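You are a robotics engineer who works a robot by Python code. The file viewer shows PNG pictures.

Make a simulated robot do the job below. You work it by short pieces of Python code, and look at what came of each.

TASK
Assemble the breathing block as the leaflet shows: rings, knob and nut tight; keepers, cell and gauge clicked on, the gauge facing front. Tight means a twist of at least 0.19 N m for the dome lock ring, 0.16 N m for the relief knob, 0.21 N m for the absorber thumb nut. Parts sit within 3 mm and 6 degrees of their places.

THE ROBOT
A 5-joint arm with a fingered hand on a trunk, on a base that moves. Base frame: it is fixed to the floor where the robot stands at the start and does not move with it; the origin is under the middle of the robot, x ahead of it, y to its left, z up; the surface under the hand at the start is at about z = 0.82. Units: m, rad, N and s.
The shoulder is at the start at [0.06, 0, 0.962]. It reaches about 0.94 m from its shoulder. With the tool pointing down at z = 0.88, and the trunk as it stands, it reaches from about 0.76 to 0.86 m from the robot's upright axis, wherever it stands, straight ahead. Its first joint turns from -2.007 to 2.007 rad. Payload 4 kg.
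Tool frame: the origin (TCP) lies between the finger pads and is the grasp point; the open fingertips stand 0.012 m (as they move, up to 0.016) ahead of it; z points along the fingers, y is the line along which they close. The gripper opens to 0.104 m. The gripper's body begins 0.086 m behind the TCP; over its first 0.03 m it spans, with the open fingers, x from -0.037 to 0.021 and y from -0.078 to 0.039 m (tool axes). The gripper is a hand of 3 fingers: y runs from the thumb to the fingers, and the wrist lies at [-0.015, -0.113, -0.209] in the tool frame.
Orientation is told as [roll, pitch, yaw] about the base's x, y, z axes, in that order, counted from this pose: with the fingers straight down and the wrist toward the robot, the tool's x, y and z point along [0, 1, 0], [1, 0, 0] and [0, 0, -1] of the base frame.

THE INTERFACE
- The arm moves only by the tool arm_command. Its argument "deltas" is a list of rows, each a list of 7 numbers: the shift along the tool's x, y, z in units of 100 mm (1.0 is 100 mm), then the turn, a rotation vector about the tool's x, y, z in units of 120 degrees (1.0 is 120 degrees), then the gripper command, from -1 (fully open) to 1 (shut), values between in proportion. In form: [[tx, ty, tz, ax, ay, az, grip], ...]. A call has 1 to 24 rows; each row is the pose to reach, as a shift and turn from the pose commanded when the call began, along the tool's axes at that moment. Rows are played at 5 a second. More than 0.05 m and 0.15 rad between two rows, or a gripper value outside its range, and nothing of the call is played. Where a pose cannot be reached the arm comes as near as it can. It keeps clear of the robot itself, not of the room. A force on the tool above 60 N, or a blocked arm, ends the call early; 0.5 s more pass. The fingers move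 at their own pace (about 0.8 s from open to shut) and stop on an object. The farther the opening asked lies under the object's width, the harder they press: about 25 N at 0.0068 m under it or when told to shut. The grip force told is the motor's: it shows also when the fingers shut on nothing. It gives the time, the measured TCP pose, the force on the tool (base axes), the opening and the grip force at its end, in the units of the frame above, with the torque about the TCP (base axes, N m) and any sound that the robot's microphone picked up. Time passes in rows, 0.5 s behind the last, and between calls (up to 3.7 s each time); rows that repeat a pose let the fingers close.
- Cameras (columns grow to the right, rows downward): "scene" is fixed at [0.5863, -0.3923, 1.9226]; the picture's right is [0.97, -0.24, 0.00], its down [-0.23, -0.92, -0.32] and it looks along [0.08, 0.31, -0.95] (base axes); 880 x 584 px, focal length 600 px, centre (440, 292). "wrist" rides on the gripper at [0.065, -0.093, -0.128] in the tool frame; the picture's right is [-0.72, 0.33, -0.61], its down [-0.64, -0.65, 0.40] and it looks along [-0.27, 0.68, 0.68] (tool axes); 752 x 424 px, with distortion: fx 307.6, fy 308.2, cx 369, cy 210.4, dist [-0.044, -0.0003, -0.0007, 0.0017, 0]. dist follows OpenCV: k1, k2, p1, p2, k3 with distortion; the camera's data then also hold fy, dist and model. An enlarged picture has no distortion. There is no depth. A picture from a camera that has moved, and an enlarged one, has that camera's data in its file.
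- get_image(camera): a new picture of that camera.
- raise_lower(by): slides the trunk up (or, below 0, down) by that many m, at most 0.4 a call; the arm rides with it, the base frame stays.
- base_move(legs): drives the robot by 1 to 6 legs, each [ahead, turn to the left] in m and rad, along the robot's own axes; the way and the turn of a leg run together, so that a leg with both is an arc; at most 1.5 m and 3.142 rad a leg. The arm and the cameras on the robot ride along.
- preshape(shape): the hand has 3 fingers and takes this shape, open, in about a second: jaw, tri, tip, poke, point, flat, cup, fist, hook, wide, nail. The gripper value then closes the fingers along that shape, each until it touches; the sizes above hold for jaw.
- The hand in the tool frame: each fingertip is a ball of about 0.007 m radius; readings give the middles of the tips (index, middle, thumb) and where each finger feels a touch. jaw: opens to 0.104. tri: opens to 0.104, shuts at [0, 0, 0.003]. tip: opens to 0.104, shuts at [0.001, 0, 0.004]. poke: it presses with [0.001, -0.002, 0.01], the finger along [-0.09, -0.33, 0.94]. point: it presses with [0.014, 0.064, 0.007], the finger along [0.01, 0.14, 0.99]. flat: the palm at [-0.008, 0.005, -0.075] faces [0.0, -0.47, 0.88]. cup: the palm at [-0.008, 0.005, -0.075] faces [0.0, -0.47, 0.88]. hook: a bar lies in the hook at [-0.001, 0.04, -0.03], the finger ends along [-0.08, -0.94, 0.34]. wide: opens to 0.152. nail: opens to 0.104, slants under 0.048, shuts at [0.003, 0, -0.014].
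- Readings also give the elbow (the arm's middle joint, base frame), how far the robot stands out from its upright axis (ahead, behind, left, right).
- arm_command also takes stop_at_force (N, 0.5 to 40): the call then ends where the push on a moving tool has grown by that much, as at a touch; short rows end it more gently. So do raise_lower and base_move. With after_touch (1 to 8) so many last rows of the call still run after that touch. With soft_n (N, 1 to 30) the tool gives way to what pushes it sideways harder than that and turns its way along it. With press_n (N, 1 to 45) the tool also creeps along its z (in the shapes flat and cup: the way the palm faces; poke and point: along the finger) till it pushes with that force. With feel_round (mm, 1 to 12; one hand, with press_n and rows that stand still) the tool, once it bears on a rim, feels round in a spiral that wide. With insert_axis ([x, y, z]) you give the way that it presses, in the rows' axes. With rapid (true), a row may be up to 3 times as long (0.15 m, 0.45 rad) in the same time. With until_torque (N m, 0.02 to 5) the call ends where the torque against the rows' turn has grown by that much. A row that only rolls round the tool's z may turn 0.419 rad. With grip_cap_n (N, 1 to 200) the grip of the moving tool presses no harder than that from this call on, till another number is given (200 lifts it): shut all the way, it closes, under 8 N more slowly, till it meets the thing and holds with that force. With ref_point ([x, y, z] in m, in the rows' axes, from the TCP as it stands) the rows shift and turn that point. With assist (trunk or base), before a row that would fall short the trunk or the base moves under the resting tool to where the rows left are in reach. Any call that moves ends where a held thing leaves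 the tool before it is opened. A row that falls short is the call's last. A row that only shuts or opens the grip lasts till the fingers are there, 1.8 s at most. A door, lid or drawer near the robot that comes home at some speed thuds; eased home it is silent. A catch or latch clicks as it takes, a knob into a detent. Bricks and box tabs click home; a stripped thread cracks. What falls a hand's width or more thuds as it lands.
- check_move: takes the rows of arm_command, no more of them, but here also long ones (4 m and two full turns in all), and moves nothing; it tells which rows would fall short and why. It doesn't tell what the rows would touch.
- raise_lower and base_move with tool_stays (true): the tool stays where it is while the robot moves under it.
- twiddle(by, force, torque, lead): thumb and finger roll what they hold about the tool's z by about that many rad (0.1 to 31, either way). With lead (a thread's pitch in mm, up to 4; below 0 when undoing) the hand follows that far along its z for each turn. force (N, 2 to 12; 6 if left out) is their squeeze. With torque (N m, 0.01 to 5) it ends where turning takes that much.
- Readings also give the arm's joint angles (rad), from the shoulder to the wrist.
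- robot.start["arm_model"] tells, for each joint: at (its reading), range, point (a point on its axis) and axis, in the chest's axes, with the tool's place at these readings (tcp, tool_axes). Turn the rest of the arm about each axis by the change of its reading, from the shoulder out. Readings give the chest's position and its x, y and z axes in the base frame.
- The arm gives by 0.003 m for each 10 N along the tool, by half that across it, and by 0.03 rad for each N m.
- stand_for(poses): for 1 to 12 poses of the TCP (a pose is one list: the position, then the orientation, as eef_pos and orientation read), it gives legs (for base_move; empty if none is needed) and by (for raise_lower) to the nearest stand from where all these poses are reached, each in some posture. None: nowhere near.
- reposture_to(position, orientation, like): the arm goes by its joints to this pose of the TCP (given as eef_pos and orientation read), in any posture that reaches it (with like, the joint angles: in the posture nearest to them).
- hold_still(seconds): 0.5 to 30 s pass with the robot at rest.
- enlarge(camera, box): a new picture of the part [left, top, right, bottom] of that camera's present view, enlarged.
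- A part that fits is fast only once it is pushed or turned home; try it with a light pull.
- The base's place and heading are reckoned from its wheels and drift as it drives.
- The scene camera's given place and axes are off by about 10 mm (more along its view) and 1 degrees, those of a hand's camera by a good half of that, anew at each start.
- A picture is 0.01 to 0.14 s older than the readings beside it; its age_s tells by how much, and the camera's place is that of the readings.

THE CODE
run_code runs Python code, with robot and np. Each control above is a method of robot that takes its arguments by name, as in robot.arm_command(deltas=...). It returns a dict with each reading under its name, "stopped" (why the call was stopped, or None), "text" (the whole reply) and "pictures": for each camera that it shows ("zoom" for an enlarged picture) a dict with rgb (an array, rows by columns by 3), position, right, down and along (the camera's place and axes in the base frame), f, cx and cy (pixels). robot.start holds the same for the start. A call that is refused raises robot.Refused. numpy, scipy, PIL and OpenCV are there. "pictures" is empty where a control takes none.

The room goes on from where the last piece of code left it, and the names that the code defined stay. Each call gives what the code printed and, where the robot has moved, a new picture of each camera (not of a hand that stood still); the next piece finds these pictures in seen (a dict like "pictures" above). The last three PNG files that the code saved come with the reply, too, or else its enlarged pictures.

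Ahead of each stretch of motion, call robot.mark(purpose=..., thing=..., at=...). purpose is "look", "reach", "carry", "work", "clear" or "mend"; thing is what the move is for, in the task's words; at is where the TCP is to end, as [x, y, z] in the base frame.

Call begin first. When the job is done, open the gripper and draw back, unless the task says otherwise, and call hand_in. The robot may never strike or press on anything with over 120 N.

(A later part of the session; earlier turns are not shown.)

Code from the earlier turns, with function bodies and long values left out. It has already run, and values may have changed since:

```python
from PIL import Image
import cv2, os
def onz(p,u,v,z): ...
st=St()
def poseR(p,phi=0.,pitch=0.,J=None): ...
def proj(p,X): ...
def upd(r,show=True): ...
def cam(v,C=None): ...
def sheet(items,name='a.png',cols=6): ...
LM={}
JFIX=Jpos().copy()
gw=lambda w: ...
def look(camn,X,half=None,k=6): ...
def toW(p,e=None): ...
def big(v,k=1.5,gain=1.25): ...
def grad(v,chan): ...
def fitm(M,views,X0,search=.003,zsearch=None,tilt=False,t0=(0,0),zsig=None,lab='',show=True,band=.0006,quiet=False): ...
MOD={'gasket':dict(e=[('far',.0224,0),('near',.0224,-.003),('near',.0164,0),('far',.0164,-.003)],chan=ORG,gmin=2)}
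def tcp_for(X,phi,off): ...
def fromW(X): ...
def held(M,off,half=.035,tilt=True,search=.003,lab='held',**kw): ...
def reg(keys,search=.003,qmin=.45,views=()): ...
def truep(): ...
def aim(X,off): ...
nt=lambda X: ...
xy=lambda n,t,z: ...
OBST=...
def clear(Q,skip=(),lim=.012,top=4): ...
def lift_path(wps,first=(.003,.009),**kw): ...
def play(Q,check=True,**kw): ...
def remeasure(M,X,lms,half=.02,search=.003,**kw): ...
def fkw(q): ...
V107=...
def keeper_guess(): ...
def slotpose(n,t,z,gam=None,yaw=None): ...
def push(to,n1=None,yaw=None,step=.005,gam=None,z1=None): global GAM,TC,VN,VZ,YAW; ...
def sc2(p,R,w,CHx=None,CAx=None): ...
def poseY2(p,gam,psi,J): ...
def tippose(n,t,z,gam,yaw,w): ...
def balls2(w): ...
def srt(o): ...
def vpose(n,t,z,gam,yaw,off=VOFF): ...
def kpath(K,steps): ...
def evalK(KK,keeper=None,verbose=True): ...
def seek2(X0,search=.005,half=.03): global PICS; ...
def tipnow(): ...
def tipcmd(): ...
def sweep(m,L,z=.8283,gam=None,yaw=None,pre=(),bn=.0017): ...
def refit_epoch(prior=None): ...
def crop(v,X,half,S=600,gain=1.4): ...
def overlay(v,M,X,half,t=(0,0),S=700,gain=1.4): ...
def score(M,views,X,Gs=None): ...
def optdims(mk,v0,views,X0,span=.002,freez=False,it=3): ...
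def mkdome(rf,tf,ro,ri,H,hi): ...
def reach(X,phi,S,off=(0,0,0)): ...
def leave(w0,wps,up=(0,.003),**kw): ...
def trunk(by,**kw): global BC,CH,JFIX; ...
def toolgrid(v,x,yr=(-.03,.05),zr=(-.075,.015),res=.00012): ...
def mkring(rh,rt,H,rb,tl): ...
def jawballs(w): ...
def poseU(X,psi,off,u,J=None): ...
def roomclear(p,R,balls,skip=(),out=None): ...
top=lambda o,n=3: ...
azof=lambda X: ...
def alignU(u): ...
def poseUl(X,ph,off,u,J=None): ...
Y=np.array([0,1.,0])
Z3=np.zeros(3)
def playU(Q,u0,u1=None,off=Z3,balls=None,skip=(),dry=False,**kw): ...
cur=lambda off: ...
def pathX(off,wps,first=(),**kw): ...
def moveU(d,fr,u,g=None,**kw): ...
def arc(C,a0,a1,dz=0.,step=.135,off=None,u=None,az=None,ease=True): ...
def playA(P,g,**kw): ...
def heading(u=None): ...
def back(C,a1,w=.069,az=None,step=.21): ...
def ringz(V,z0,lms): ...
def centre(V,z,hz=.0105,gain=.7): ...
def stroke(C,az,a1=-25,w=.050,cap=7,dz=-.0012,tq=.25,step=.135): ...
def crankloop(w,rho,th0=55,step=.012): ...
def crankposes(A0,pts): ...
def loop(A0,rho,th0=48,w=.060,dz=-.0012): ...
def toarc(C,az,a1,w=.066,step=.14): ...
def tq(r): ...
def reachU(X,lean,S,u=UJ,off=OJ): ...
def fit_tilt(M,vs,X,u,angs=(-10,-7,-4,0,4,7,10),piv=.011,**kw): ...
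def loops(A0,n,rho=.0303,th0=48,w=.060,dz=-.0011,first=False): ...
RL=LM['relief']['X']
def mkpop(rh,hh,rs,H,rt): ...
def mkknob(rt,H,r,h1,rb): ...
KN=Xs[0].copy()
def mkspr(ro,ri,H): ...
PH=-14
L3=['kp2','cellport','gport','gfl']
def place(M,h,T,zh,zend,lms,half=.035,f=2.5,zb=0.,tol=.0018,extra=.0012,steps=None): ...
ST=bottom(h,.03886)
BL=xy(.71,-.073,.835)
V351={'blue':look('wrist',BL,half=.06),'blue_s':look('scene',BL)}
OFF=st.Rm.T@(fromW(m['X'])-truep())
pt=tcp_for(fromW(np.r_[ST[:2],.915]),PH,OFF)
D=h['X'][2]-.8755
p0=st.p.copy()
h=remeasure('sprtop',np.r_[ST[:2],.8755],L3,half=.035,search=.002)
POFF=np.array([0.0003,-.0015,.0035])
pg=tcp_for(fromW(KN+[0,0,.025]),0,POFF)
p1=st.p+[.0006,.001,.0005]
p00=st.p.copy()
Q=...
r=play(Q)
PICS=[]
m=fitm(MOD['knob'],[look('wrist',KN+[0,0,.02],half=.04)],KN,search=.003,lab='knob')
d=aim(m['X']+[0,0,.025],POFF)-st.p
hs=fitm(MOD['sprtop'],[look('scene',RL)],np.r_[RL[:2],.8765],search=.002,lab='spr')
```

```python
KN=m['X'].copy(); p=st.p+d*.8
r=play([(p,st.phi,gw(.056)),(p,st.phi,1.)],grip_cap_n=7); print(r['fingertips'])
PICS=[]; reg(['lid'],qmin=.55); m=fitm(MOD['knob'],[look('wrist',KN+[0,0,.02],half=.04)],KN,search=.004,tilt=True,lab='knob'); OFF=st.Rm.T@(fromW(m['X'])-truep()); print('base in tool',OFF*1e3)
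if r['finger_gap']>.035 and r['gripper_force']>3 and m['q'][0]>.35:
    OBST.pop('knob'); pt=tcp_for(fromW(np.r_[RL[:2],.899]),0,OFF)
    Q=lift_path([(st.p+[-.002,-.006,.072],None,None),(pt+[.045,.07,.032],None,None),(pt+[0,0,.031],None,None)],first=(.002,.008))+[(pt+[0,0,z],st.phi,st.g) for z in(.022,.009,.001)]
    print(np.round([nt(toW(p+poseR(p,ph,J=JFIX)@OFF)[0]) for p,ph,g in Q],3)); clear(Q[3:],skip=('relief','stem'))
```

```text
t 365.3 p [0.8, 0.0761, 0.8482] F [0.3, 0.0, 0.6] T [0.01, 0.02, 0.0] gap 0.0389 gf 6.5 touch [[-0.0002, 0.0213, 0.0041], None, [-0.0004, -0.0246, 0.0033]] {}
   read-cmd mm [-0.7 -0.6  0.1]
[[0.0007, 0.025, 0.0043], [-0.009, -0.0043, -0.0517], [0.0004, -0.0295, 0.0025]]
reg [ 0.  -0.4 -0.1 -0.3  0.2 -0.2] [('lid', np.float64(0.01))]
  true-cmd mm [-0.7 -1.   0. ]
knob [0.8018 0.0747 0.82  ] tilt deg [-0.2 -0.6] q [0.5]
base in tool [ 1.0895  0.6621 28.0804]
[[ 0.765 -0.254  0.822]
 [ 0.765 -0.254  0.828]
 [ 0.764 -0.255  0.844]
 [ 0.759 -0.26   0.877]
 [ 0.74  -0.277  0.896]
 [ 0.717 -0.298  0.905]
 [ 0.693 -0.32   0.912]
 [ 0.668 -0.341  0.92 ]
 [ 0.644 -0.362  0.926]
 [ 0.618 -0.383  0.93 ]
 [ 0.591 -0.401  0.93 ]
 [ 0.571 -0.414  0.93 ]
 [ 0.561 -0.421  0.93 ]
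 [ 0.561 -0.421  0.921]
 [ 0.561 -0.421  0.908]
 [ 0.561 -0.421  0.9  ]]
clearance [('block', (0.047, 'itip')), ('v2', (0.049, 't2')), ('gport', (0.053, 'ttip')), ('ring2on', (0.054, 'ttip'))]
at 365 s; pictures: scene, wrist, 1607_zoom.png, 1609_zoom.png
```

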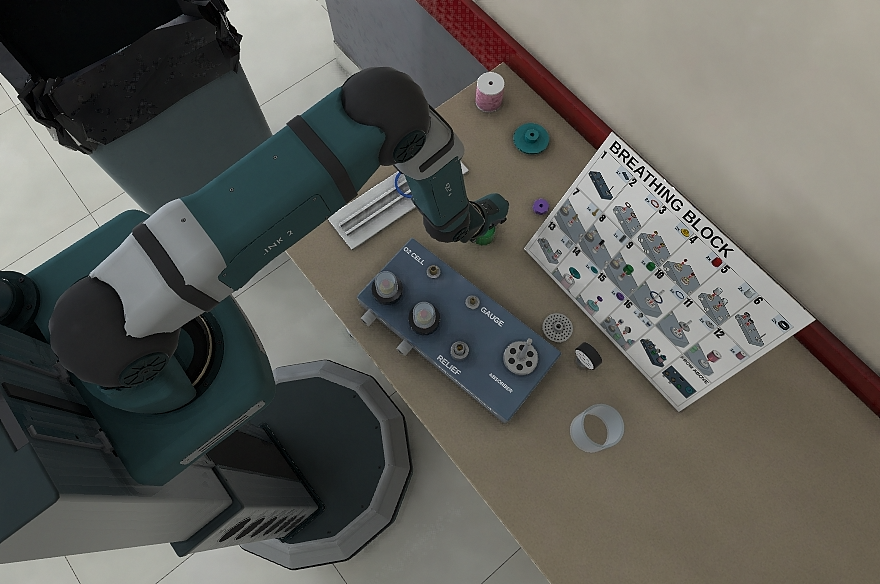

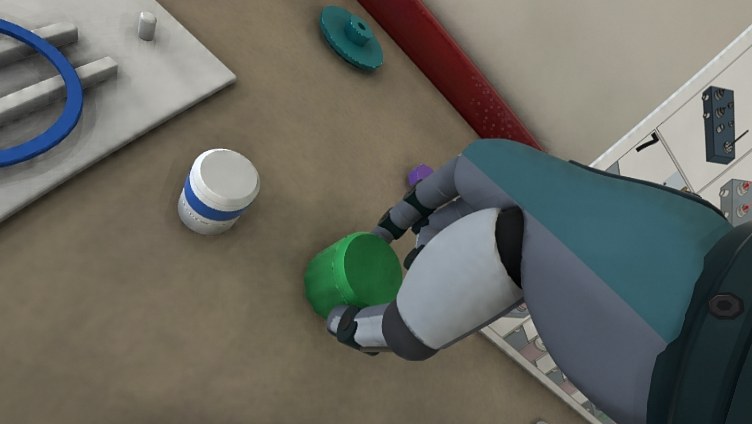

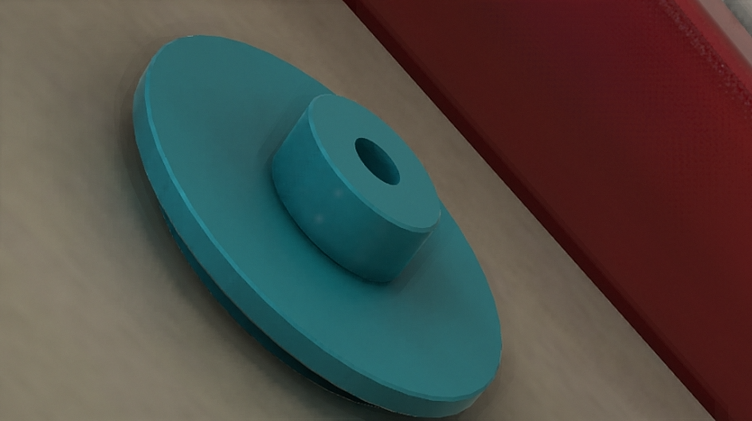

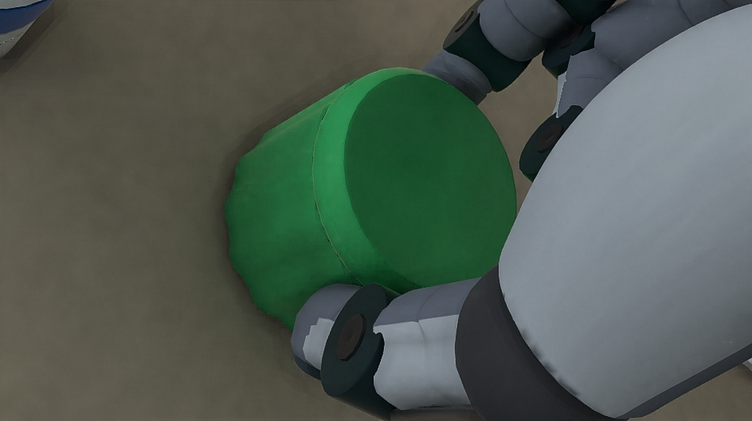

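```python
robot.mark(purpose='carry',thing='green relief knob',at=[float(x) for x in pt-[0,0,.008]])
r=play(Q)
if r:
    PICS=[]; reg(L3,qmin=.55); h,vs=held('knob',OFF,half=.04); print((h['X']-RL)*1e3,'predicted',(toW(truep()+st.Rm@OFF)[0]-RL)*1e3); sheet(PICS[-2:],'a.png',3)
```

```text
t 368.9 p [0.6824, -0.1593, 0.9288] F [-0.3, 0.8, -0.1] T [0.0, -0.01, -0.01] gap 0.0384 gf 7.3 touch [[0.0006, 0.0211, 0.0043], None, [-0.0006, -0.0242, 0.0026]] {}
   read-cmd mm [-0.2 -0.4  0.7]
reg [ 1.1 -0.5 -0.3 -0.4  0.   0.4] [('kp2', np.float64(0.02)), ('cellport', np.float64(0.03)), ('gport', np.float64(0.03)), ('gfl', np.float64(0.04))]
  true-cmd mm [ 1.  -0.9  0.4]
held [ 0.6805 -0.1587  0.9013] tilt deg [-0.7  0.2] q [0.3  0.45]
[-2.4751  0.2993  9.828 ] predicted [ 0.9884 -0.93    8.8822]
at 369 s; pictures: scene, wrist, a.png
```

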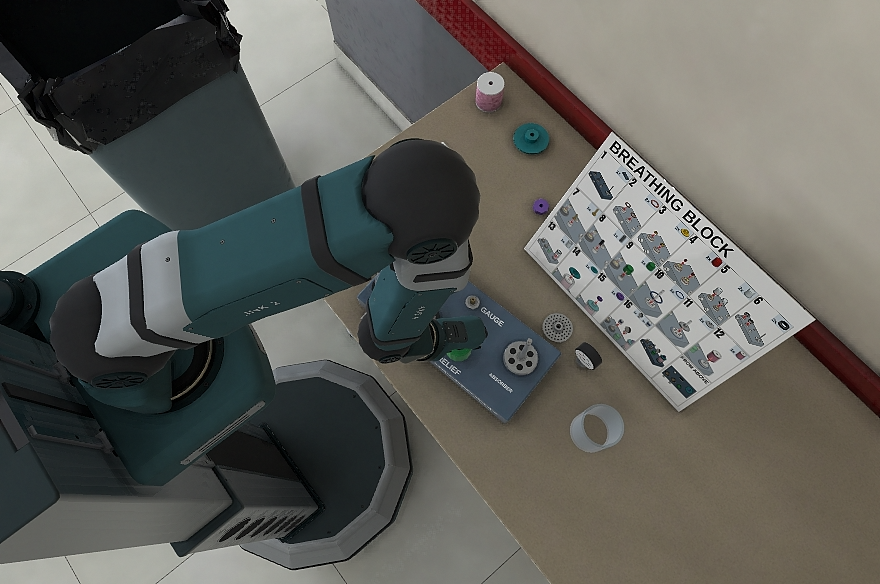

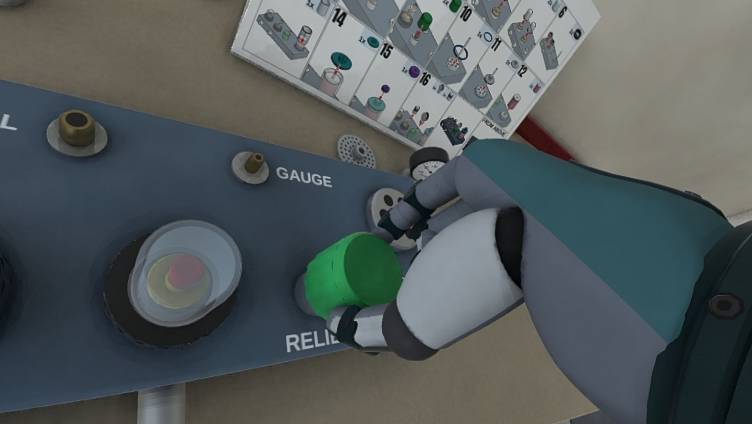

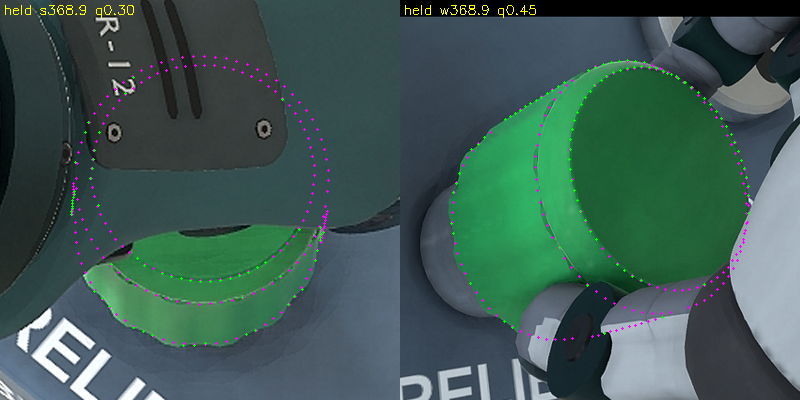

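```python
Xp=toW(truep()+st.Rm@OFF)[0]
Image.fromarray(np.vstack([np.hstack([overlay(v,MOD['knob'],h['X'],.036,t=h['t'],S=600,gain=1.2) for v in vs]+[overlay(m['views'][0],MOD['knob'],m['X'],.036,t=m['t'],S=600,gain=1.2)])])).save('a.png')
print(st.Rm.T@(fromW(h['X'])-truep())*1e3)
```

```text
[ 2.1643 -2.8515 27.131 ]
at 369 s; pictures: a.png
```

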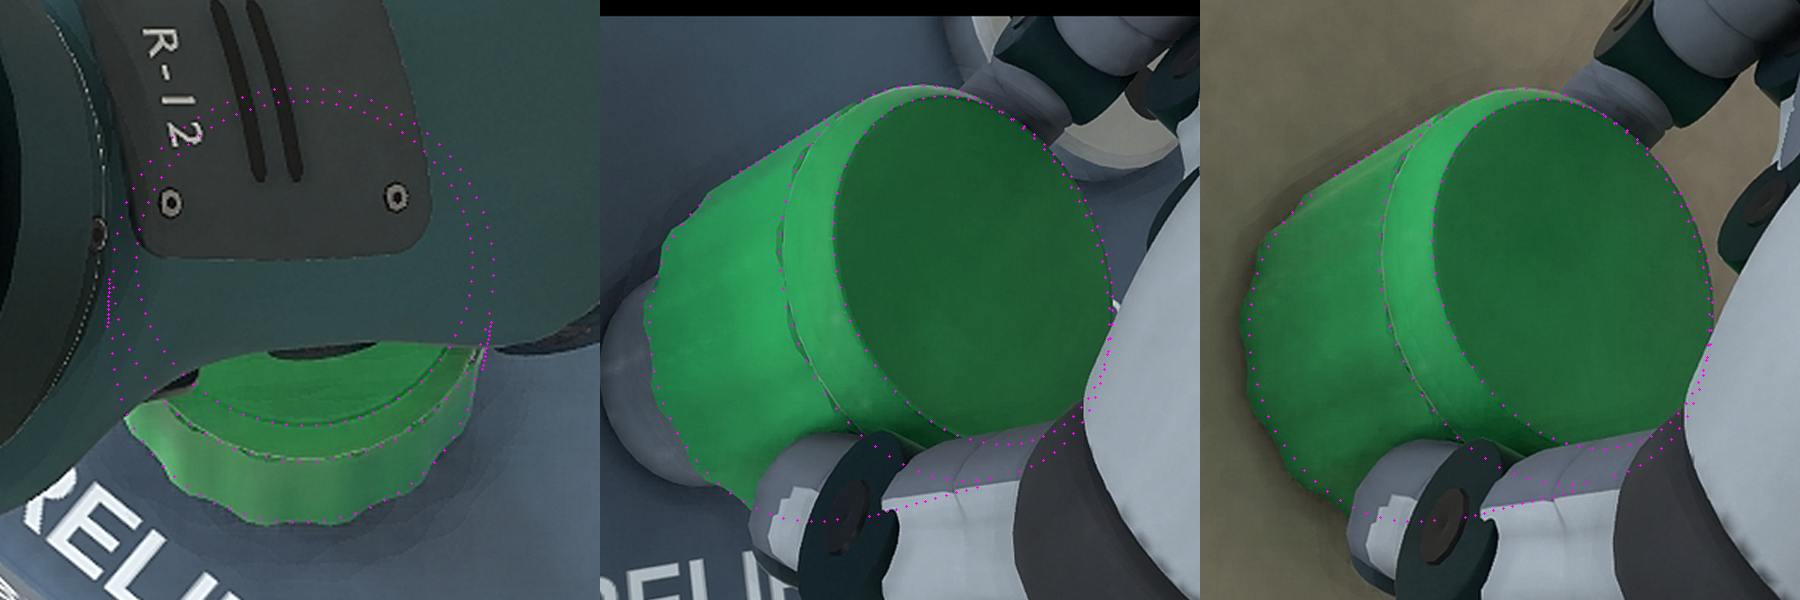

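```python
PICS=[]; h,r=place('knob',h,RL,.8945,.8895,L3,half=.04,f=2.5,tol=.0015,steps=[.0008,.002,.0035,.005,.0065])
```

```text
t 370.0 p [0.6849, -0.1596, 0.921] F [0.3, 0.8, -0.2] T [-0.01, -0.01, 0.02] gap 0.0377 gf 7.1 touch [[0.0002, 0.0198, 0.0038], None, [-0.0008, -0.0242, 0.0027]] {}
   read-cmd mm [ 0.1 -0.5 -0.2]
reg [ 0.4 -0.1 -0.1 -1.4  8.9  3.6] [('kp2', np.float64(0.25)), ('cellport', np.float64(0.14)), ('gport', np.float64(0.06)), ('gfl', np.float64(0.04))]
  true-cmd mm [ 0.6 -0.6 -0.3]
now [ 0.6818 -0.1595  0.8952] tilt deg [-1.2  0.8] q [0.33 0.42]
left mm [1.22 0.5 ]
t 371.6 p [0.6863, -0.1604, 0.9161] F [-0.4, -1.0, 0.9] T [-0.02, -0.03, 0.05] gap 0.0374 gf 7.0 touch [[0.0012, 0.0197, 0.0044], None, [-0.0002, -0.0236, 0.0033]] {'stopped in row 5': "the force on the tool changed by as much as was asked; the commanded pose now lies on the row's line, as far along as the tool got"}
stopped in row 5: the force on the tool changed by as much as was asked; the commanded pose now lies on the row's line, as far along as the tool got went down 0.005146616541353399
reg [-0.8  0.   0.2  1.5  0.8  1.9] [('kp2', np.float64(0.09)), ('cellport', np.float64(0.04)), ('gport', np.float64(0.01)), ('gfl', np.float64(0.07))]
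  true-cmd mm [-0.5 -1.7  0.2]
now [ 0.6828 -0.1589  0.8893] tilt deg [-0.   0.1] q [0.27 0.49]
now - target mm [-0.2  0.1 -0.2]
at 372 s; pictures: scene, wrist, a.png
```

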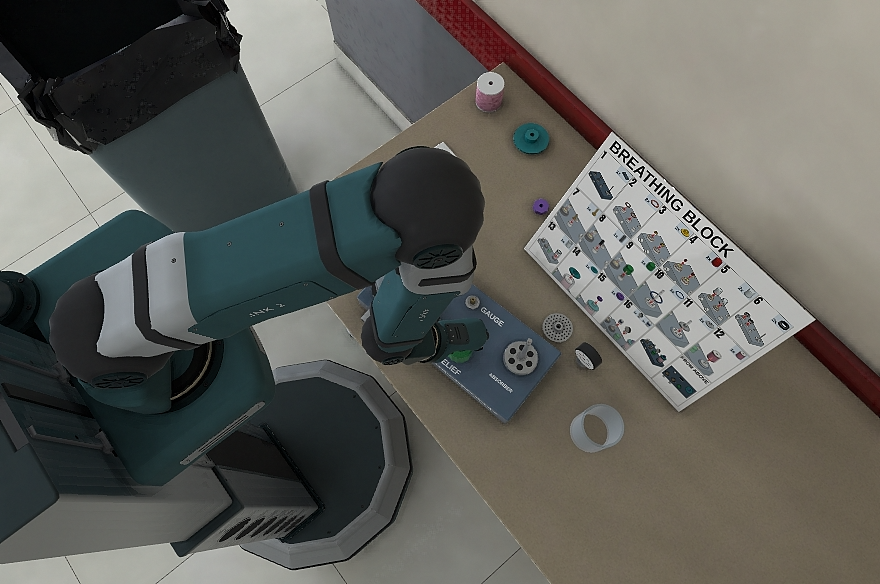

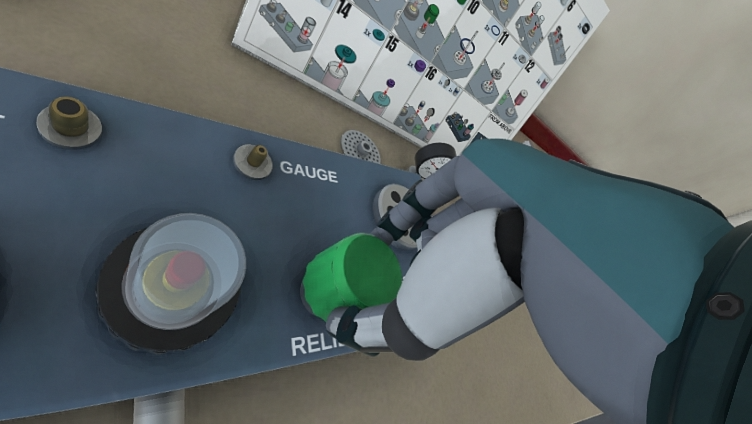

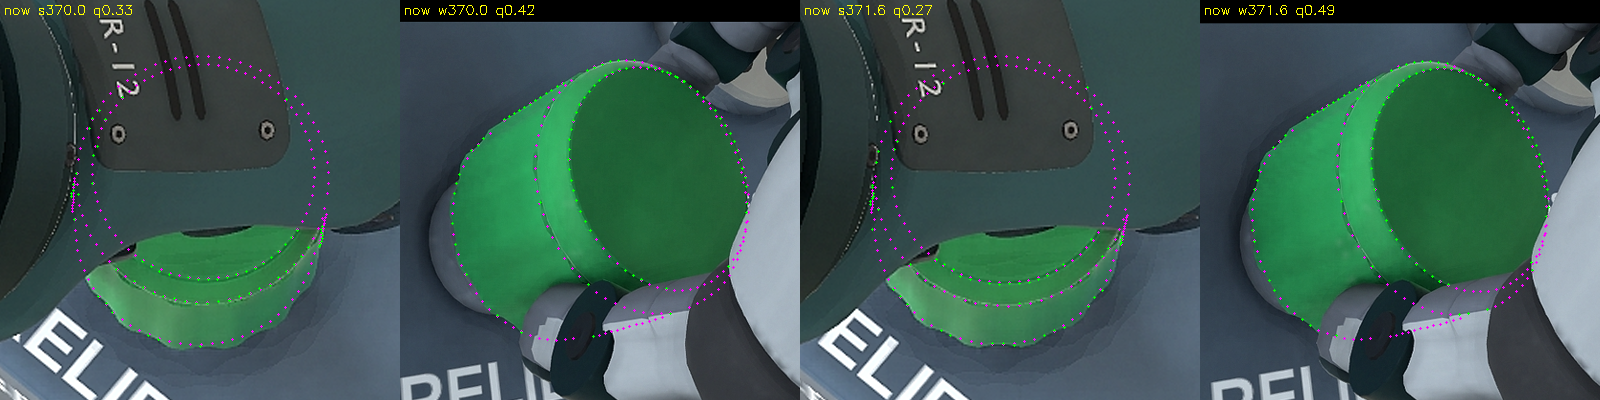

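```python
MOD['knobtop']=dict(e=[('all',.01987,.03672),('near',.02255,.0304)],gmin=.6)
def partz(M,V,z0,lms,half=.04,span=.003,zc=.02):
    reg(lms,search=.003,qmin=.55); v=look('wrist',np.r_[V[:2],z0+zc],half=half); G=grad(v,None); zz=np.arange(z0-span,z0+span,.00005)
    sc=[score(MOD[M],[v],np.r_[V[:2],z],[G]) for z in zz]; z=zz[int(np.argmax(sc))]; PICS.append((f'{M} z {z:.4f}',overlay(v,MOD[M],np.r_[V[:2],z],half,S=400,gain=1.3)))
    print(M,'bottom z',round(z,4),'axis in tool mm',np.round(st.Rm.T@(fromW(np.r_[V[:2],z])-truep())*1e3,1)); return z
PICS=[]; z0=partz('knobtop',RL,.8893,L3)
robot.mark(purpose='work',thing='green relief knob',at=[float(x) for x in st.p])
t0=st.r['t']; r=upd(robot.twiddle(by=3.2,force=6,lead=2)); print(r['text'])
z=partz('knobtop',RL,.8885,L3); sheet([p for p in PICS if p[0].startswith('knobtop')],'a.png')
```

```text
reg [-0.8  0.   0.2  1.5  1.2  2. ] [('kp2', np.float64(0.1)), ('cellport', np.float64(0.05)), ('gport', np.float64(0.02)), ('gfl', np.float64(0.05))]
  true-cmd mm [-0.5 -1.7  0.2]
knobtop bottom z 0.8891 axis in tool mm [ 2.5 -2.4 27.1]
t 386.3 p [0.6852, -0.1594, 0.9158] o [-0.002, -0.001, -0.036] F [1.3, -0.7, 0.2] T [0.02, 0.01, -0.01] gap 0.0424 gf 0.0 stop None {'fingers rolled': 3.211, 'strokes': 7}
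t: 386.3
eef_pos: [0.6852, -0.1594, 0.9158]
orientation: [-0.002, -0.001, -0.036]
force: [1.3, -0.7, 0.2]
torque: [0.02, 0.01, -0.01]
finger_gap: 0.0424
gripper_force: 0.0
shape: tip
fingertips: [[0.0102, 0.0278, 0.0041], [-0.0088, -0.0036, -0.0505], [-0.011, -0.0322, 0.0029]]
joint angles: [0.469, 1.093, 0.0, 2.33, 0.0, -0.929, -0.002]
elbow: [0.6339, -0.1722, 1.4757]
trunk travel left (down, up): [-0.866, 0.124]
robot x, y, heading: [0.2602, -0.1824, 0.428]
stands out: [0.451, 0.286, 0.326, 0.326]
chest position: [0.2607, -0.184, 1.3524]
chest axes: [[0.9087, 0.4174, 0.0], [-0.4174, 0.9087, -0.0001], [0.0, 0.0001, 1.0]]
fingers rolled: 3.211
strokes: 7
reg [ 0.5 -0.2 -0.4  0.3  0.7  0.3] [('kp2', np.float64(0.05)), ('cellport', np.float64(0.03)), ('gport', np.float64(0.03)), ('gfl', np.float64(0.06))]
  true-cmd mm [-0.3 -1.  -0.7]
knobtop bottom z 0.8879 axis in tool mm [ 1.8 -2.5 27.5]
at 386 s; pictures: scene, wrist, a.png
```

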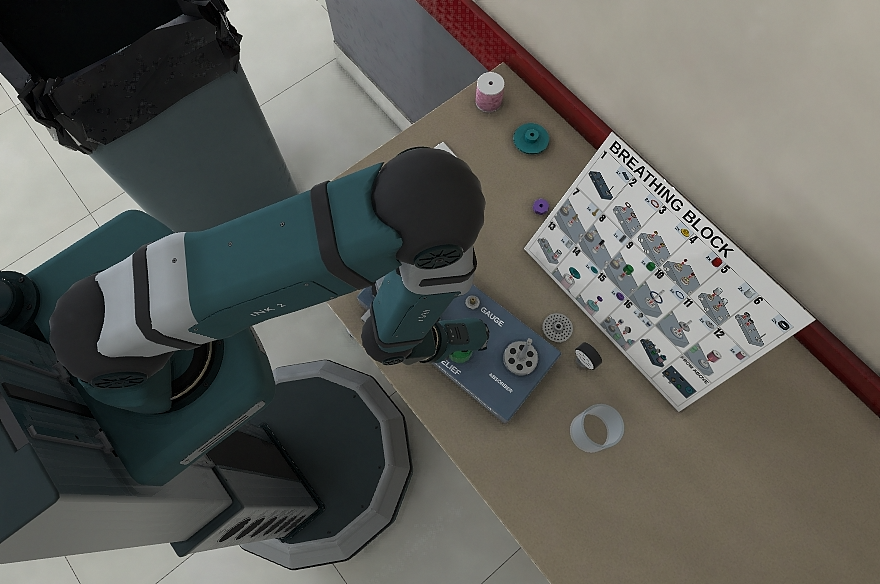

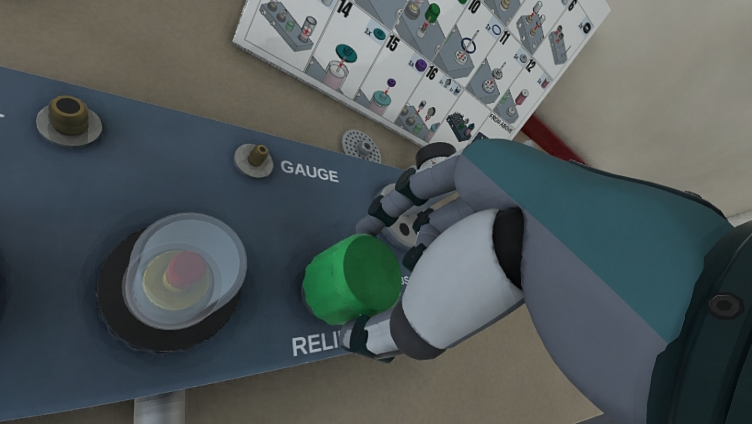

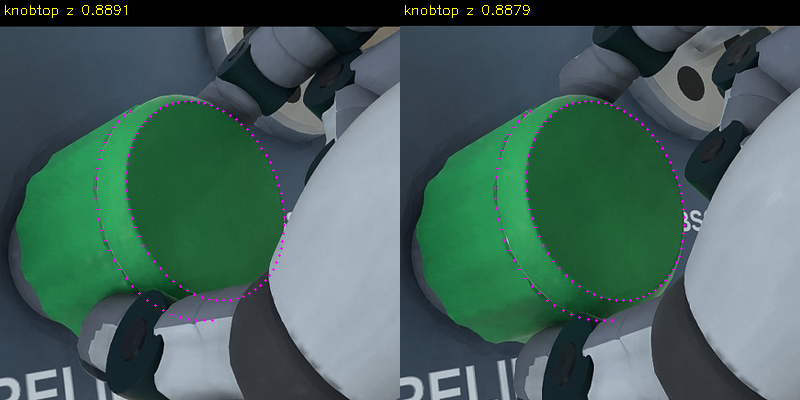

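```python
st.p=st.pm.copy(); st.R=poseR(st.p,0.,J=JFIX); st.phi=0.
r=upd(robot.twiddle(by=16,force=8,torque=.25,lead=2.3)); print(r['text'])
PICS=[]; z=partz('knobtop',RL,.8845,L3,span=.004); sheet([p for p in PICS if p[0].startswith('knobtop')],'a.png')
```

```text
t 434.9 p [0.6862, -0.1595, 0.9125] o [0.0, -0.001, -0.036] F [0.1, -0.1, 0.5] T [0.01, -0.03, 0.02] gap 0.0361 gf 8.6 stop the wrist has no room to roll {'mean force': [0.62, 0.11, -0.01], 'touch': [[-0.0004, 0.02, 0.0033], None, [0.0001, -0.0254, 0.0029]], 'fingers rolled': 11.292, 'strokes': 20}
t: 434.9
eef_pos: [0.6862, -0.1595, 0.9125]
orientation: [0.0, -0.001, -0.036]
force: [0.1, -0.1, 0.5]
mean force: [0.62, 0.11, -0.01]
torque: [0.01, -0.03, 0.02]
finger_gap: 0.0361
gripper_force: 8.6
shape: tip
fingertips: [[-0.0003, 0.0241, 0.004], [-0.0078, -0.002, -0.0592], [-0.0001, -0.0308, 0.0032]]
touch: [[-0.0004, 0.02, 0.0033], -, [0.0001, -0.0254, 0.0029]]
joint angles: [0.468, 1.107, 0.0, 2.32, 0.0, -0.932, -0.002]
elbow: [0.6376, -0.171, 1.4725]
trunk travel left (down, up): [-0.866, 0.124]
robot x, y, heading: [0.2602, -0.1824, 0.428]
stands out: [0.445, 0.286, 0.326, 0.326]
chest position: [0.2608, -0.1841, 1.3524]
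chest axes: [[0.9088, 0.4173, -0.0001], [-0.4173, 0.9088, 0.0], [0.0001, 0.0, 1.0]]
fingers rolled: 11.292
strokes: 20
stopped: the wrist has no room to roll
reg [ 0.6  0.7 -0.5 -0.   0.5 -0.8] [('cellport', np.float64(0.05)), ('gport', np.float64(0.03)), ('gfl', np.float64(0.06))]
  true-cmd mm [ 1.6  0.6 -3.8]
knobtop bottom z 0.8832 axis in tool mm [ 0.8 -3.6 28.8]
at 435 s; pictures: scene, wrist, a.png
```

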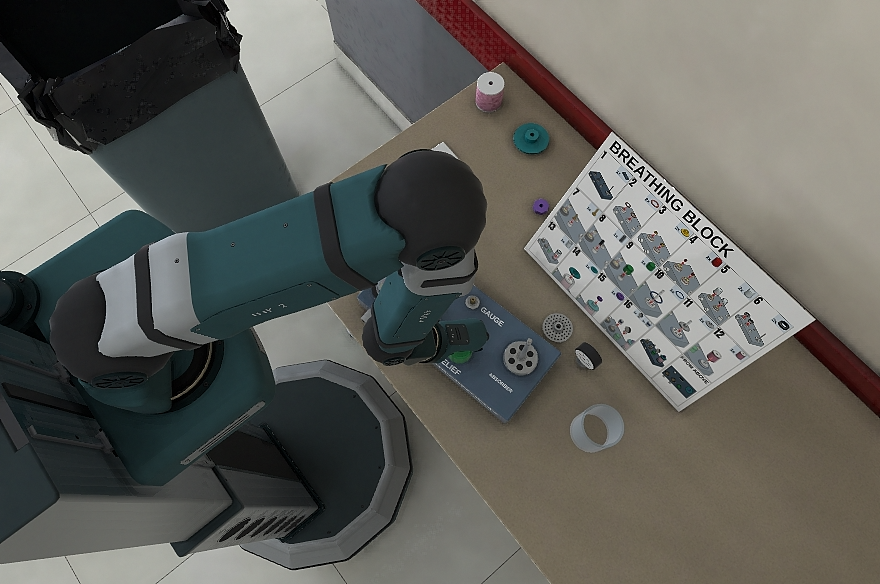

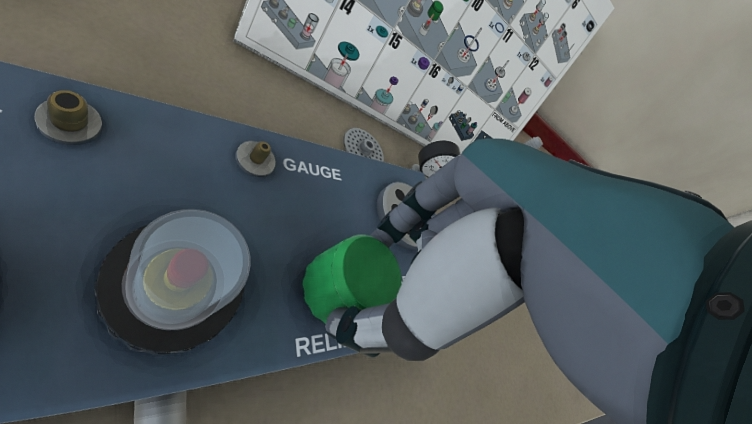

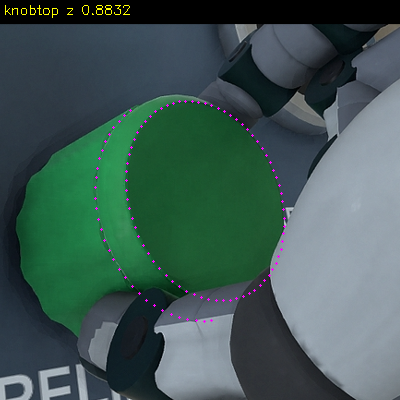

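```python
st.p=st.pm.copy(); st.phi=0.; st.R=poseR(st.p,0.,J=JFIX); KO=np.array([0,-.003,.0035])
def twist(off,by,cap,tqs,step=.06,shift=Z3,pre=1):
    C=cur(off)+shift; az=np.arctan2(*(C-JFIX)[1::-1]); a0=heading(Y)-np.degrees(az); P=[poseU(C,az+np.radians(a0),off,Y)]*pre+arc(C,a0,a0+by,az=az,step=step,off=off,u=Y)
    r=playA(P,1.,grip_cap_n=cap,**({} if tqs is None else dict(until_torque=tqs))); F=np.array(r['force']); T=np.array(r['torque'])
    print('   turned',round(heading(Y)-np.degrees(az)-a0,1),'torque about the axis',round(float(T[2]+np.cross(-st.Rm@off,F)[2]),3),r['fingertips'],r.get('heard')); return r
r=twist(KO,-16,14,.24)
```

```text
t 436.9 p [0.6861, -0.1578, 0.9116] o [0.137, -0.001, -0.232] F [-0.2, -5.9, -1.2] T [-0.05, 0.04, 0.29] gap 0.0352 gf 13.9 stop stopped in row 7: the torque grew by the amount asked; the commanded pose is now the measured one {'touch': [[0.0002, 0.0208, 0.004], None, [-0.005, -0.0254, 0.0034]], "joints allow a turn about the tool's z of": [0.0, 0.0], 'stopped in row 7': 'the torque grew by the amount asked; the commanded pose is now the measured one'}
   turned -11.1 torque about the axis 0.273 [[0.0006, 0.0235, 0.004], [-0.0078, -0.002, -0.0592], [-0.0047, -0.0306, 0.0029]] None
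at 437 s; pictures: scene, wrist
```

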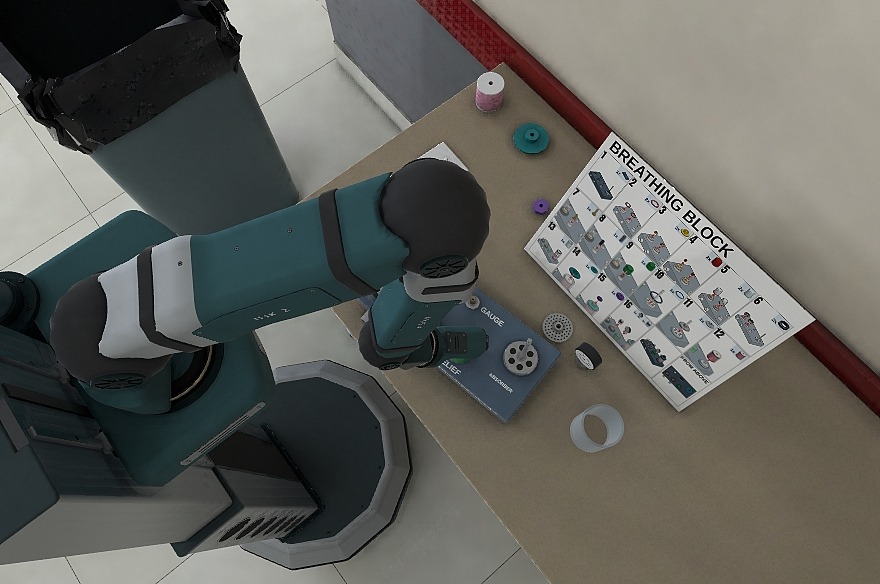

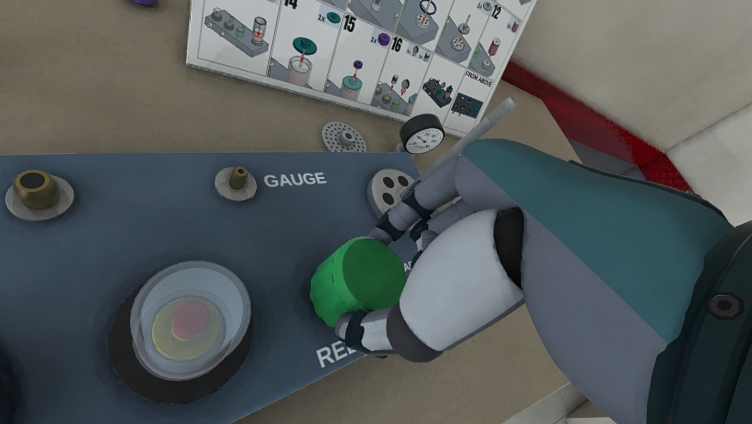

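```python
AB=np.mean([LM[k]['X'] for k in('ab0','ab1','ab3','ab4')],axis=0); print(AB)
def rect(v,P0,ex,ey,w,h,res=.00015):
    gx,gy=np.meshgrid(np.arange(0,w,res),np.arange(0,h,res)); P=P0+gx.reshape(-1,1)*ex+gy.reshape(-1,1)*ey; uv=proj(cam(v),P).reshape(gx.shape+(2,)).astype(np.float32)
    return cv2.remap(np.clip(v['rgb']*1.25,0,255).astype(np.uint8),uv[...,0],uv[...,1],cv2.INTER_CUBIC)
ey=xy(.811,0,.822)-xy(.960,0,1.084); ey/=np.linalg.norm(ey); ex=xy(0,-1,0); LP=lambda a,b:xy(.960,-.3285,1.084)+ex*a+ey*b
cells={10:(3,1),11:(4,1),12:(5,1),13:(0,2),14:(1,2),15:(2,2),16:(3,2),17:(4,2),18:(5,2)}; T=[]
for k,(i,j) in cells.items():
    a,b=.008+i*.0675,.035+j*.087; v=look('scene',LP(a+.034,b+.043)); T.append(rect(v,LP(a-.002,b-.002),ex,ey,.072,.091,res=.00018))
Image.fromarray(np.vstack([np.hstack(T[:5]),np.hstack(T[5:]+[T[0]*0])])).save('a.png')
def mkblue(ro,ri,t): return dict(e=[('all',ro,t),('all',ri,t),('near',ro,0),('far',ri,0)],gmin=1.)
vs=[look('scene',BL),V351['blue'],V107['blue']]; m=fitm(mkblue(.037,.032,.003),[vs[0]],BL-[0,0,.002],search=.008,lab='blue')
m=fitm(mkblue(.037,.032,.003),vs,m['X'],search=.003,lab='blue')
v0,Xs=optdims(mkblue,[.037,.032,.003],vs,m['X'],span=.001); MOD['blue']=mkblue(*v0); BLU=v0; BL=Xs[0].copy(); print(nt(BL))
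Image.fromarray(np.hstack([overlay(v,MOD['blue'],X,.05,S=640,gain=1.1) for v,X in zip(vs,Xs)])).save('b.png')
va=look('wrist',AB+[0,0,.03],half=.09); Image.fromarray(np.hstack([crop(look('scene',AB),AB,.06,640,1.1),big(va,1.52)[:640]])).save('c.png')
```

```text
[ 0.7857 -0.1982  0.8798]
blue [0.6733 0.2247 0.833 ] tilt deg [-0.  0.] q [0.12]
blue [0.6759 0.2276 0.8305] tilt deg [0. 0.] q [0.11 0.23 0.2 ]
dims mm [36.85 32.4   3.52] [array([0.6736, 0.2258, 0.8305]), array([0.6799, 0.2304, 0.8305]), array([0.6815, 0.2297, 0.8305])]
[ 0.7075 -0.0646  0.8305]
at 437 s; pictures: a.png, b.png, c.png
```

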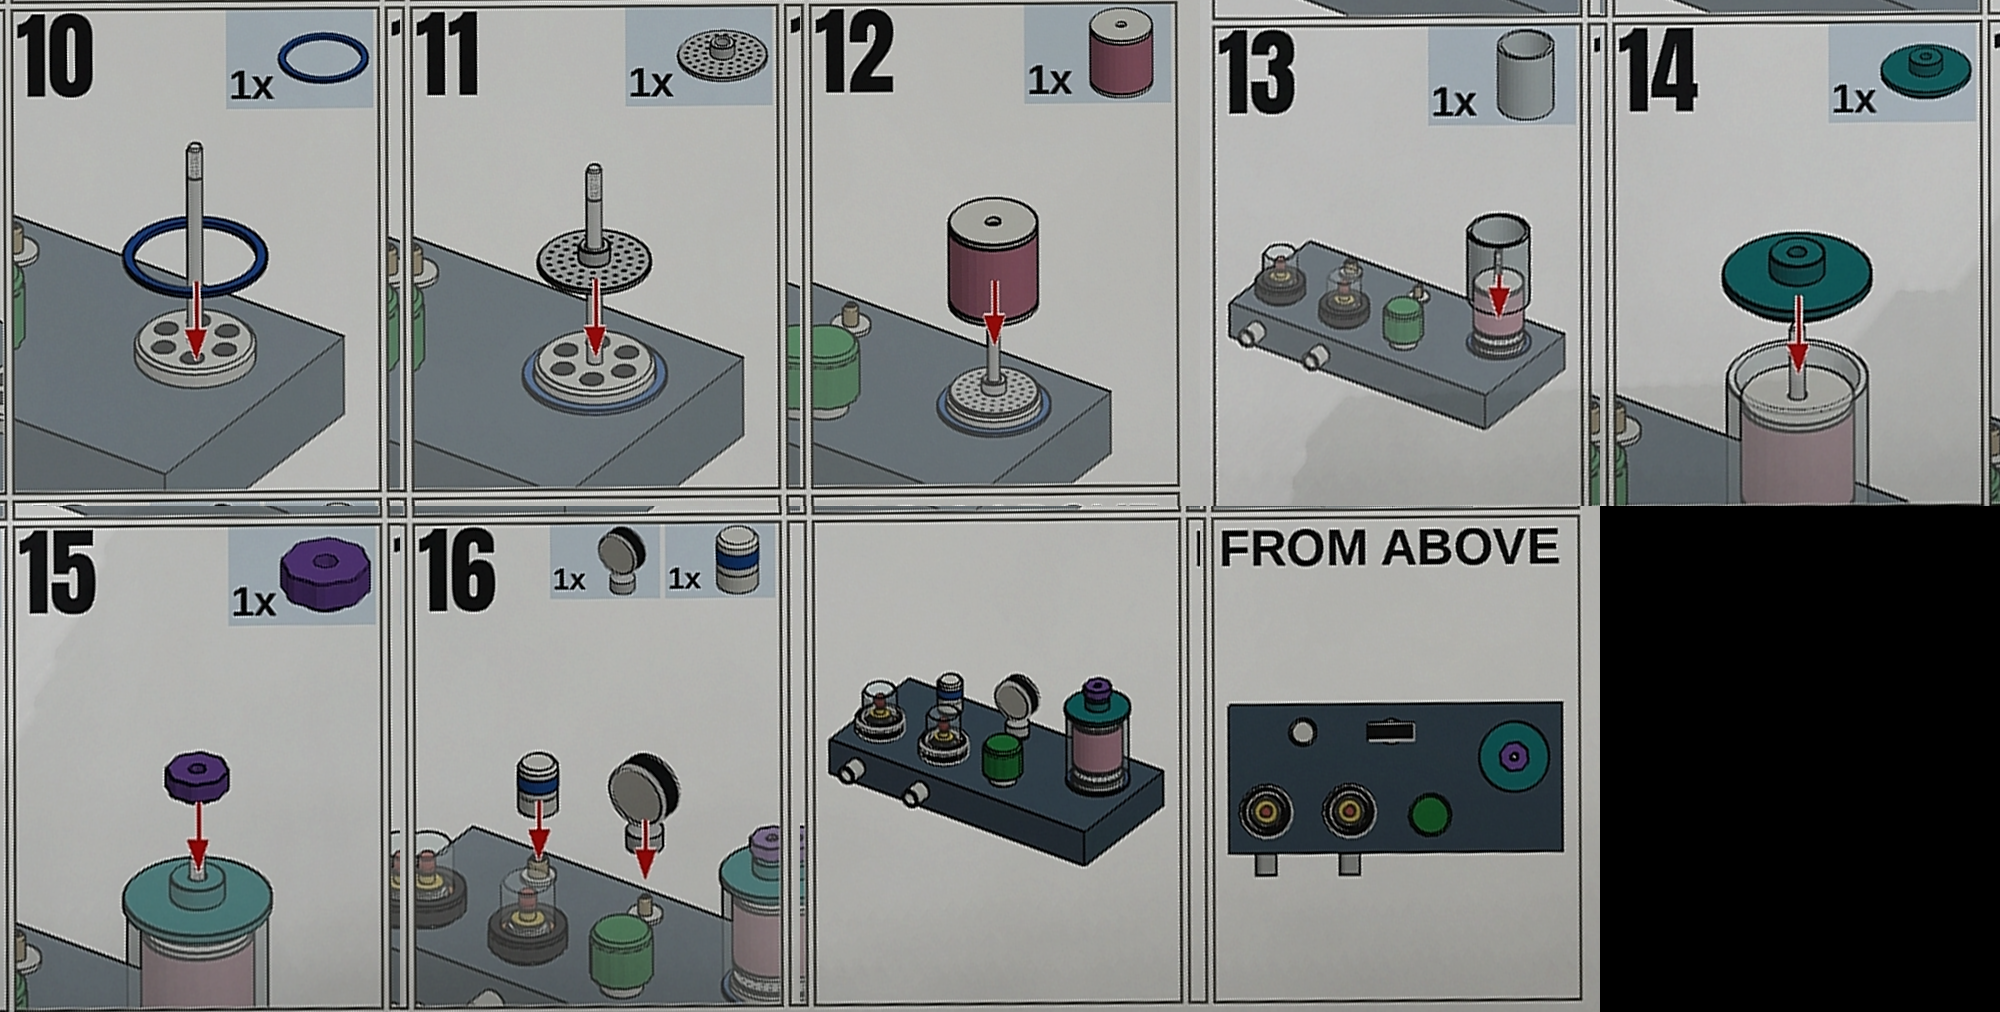

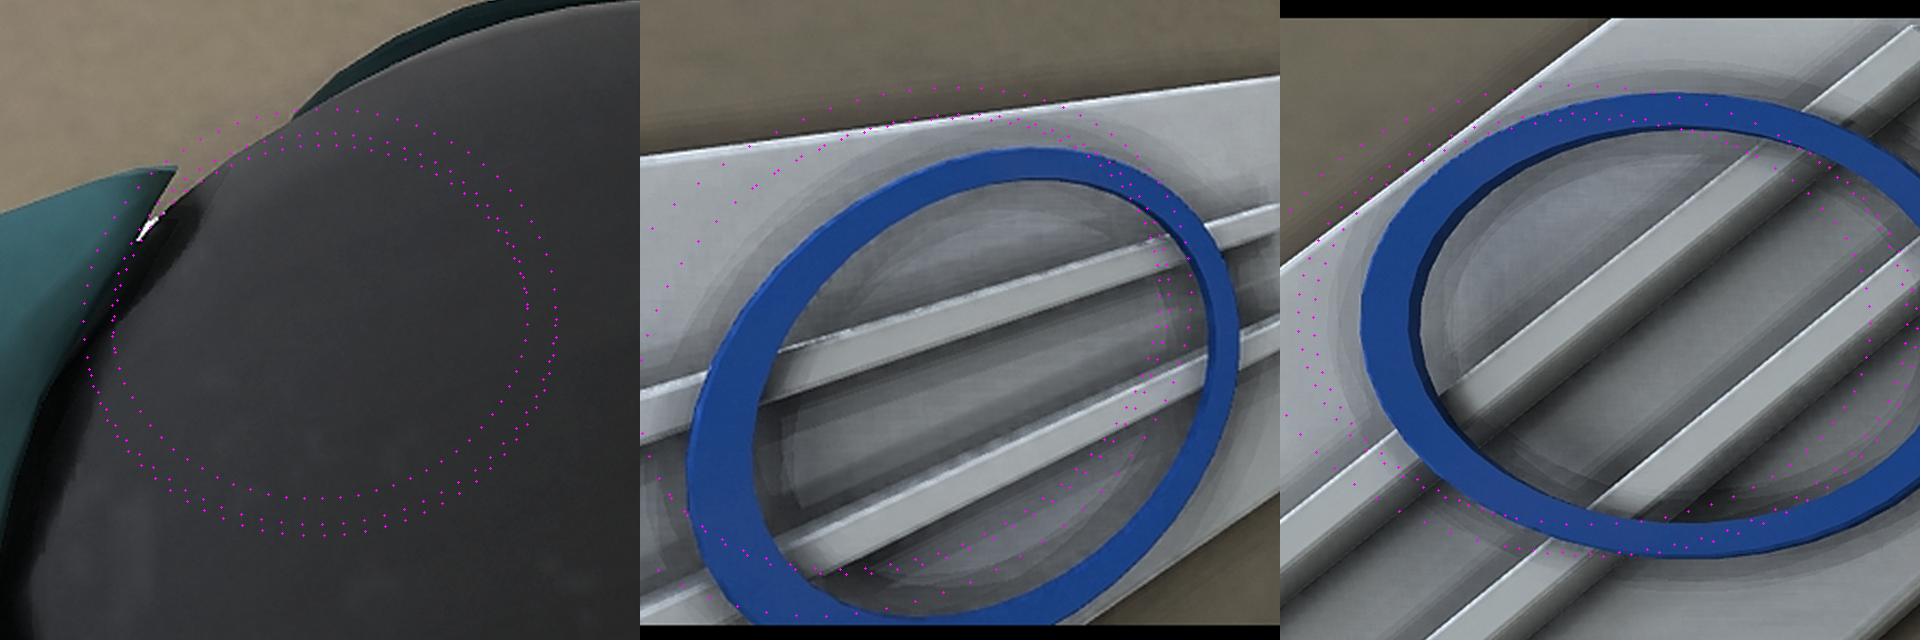

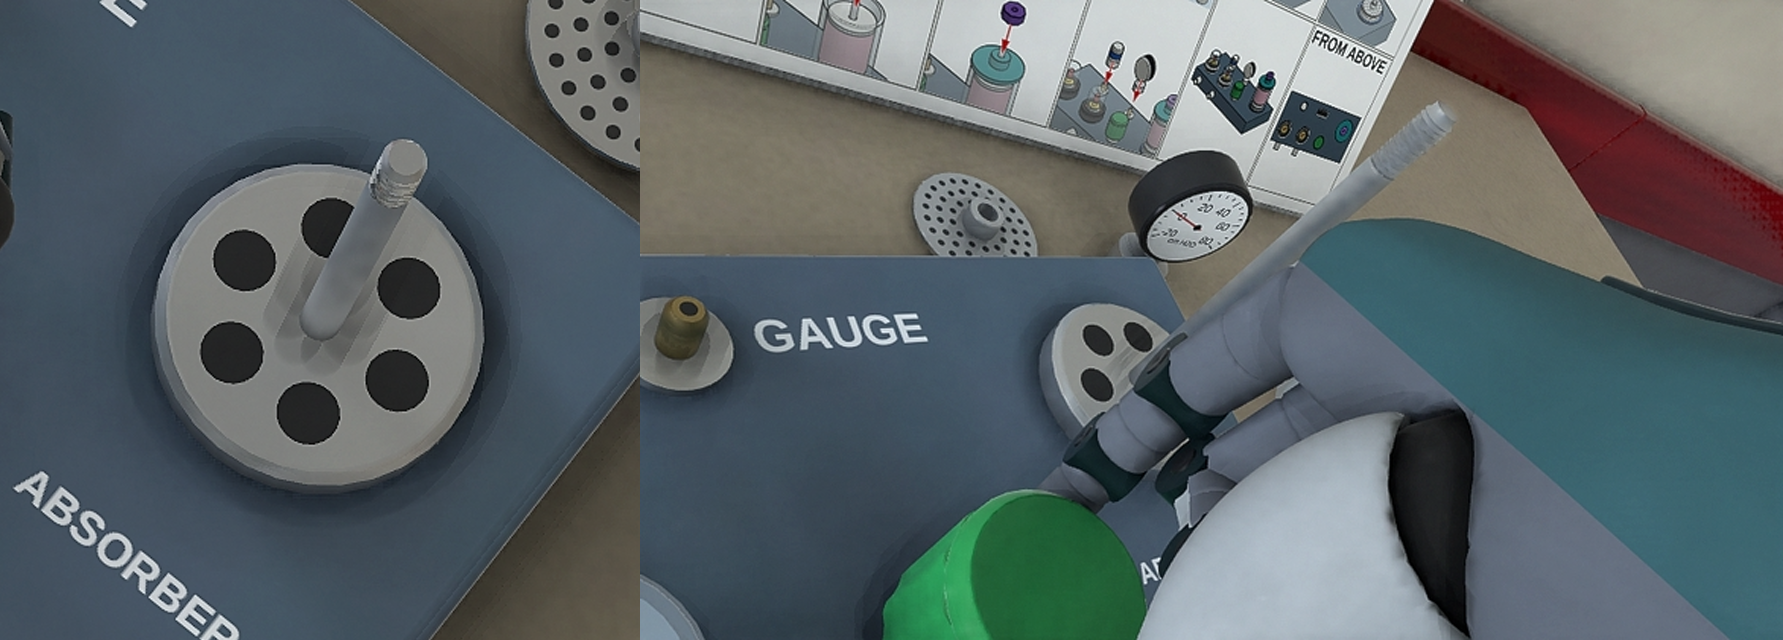

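```python
vs=[V351['blue_s'],V351['blue'],V107['blue']]
f=vs[0]['rgb'].astype(float); yy,xx=np.nonzero((f[...,2]>1.8*f[...,0]+15)&(f[...,2]>1.3*f[...,1])); X0=onz(cam(vs[0]),(xx.min()+xx.max())/2,(yy.min()+yy.max())/2,.8345); print(nt(X0))
Mb=lambda *a:dict(mkblue(*a),chan=(-1,0,1))
m=fitm(Mb(.037,.0315,.003),[vs[0]],X0-[0,0,.0015],search=.004,lab='blue'); m=fitm(Mb(.037,.0315,.003),vs,m['X'],search=.003,lab='blue')
v0,Xs=optdims(mkblue,[.037,.0315,.003],vs,m['X'],span=.001); MOD['blue']=mkblue(*v0); BLU=v0; BL=Xs[0].copy(); print(nt(BL))
Image.fromarray(np.hstack([overlay(v,MOD['blue'],X,.05,S=640,gain=1.1) for v,X in zip(vs,Xs)])).save('b.png')
def mkboss(rt,r,h): return dict(e=[('all',rt,.010),('near',r,h),('near',r,0),('far',r,h)],gmin=.5)
v0,Xs=optdims(mkboss,[.029,.031,.008],[look('scene',AB)],np.r_[AB[:2],.870],span=.001)
# rails, seen from above on their top plane
Image.fromarray(rect(vs[0],xy(.66,-.02,.833),xy(0,-1,0),xy(1,0,0),.11,.12,res=.00015)[::-1]).save('a.png')
```

```text
[ 0.7357 -0.1045  0.8345]
blue [0.7153 0.2047 0.833 ] tilt deg [ 0. -0.] q [0.02]
blue [0.7128 0.2083 0.8342] tilt deg [ 0. -0.] q [0.06 0.05 0.06]
dims mm [36.63 31.65  2.38] [array([0.7121, 0.2115, 0.8342]), array([0.7131, 0.2087, 0.8342]), array([0.7101, 0.2121, 0.8342])]
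[ 0.737  -0.0933  0.8342]
dims mm [28.88 30.85  7.83] [array([ 0.7856, -0.1982,  0.87  ])]
at 437 s; pictures: b.png, a.png
```

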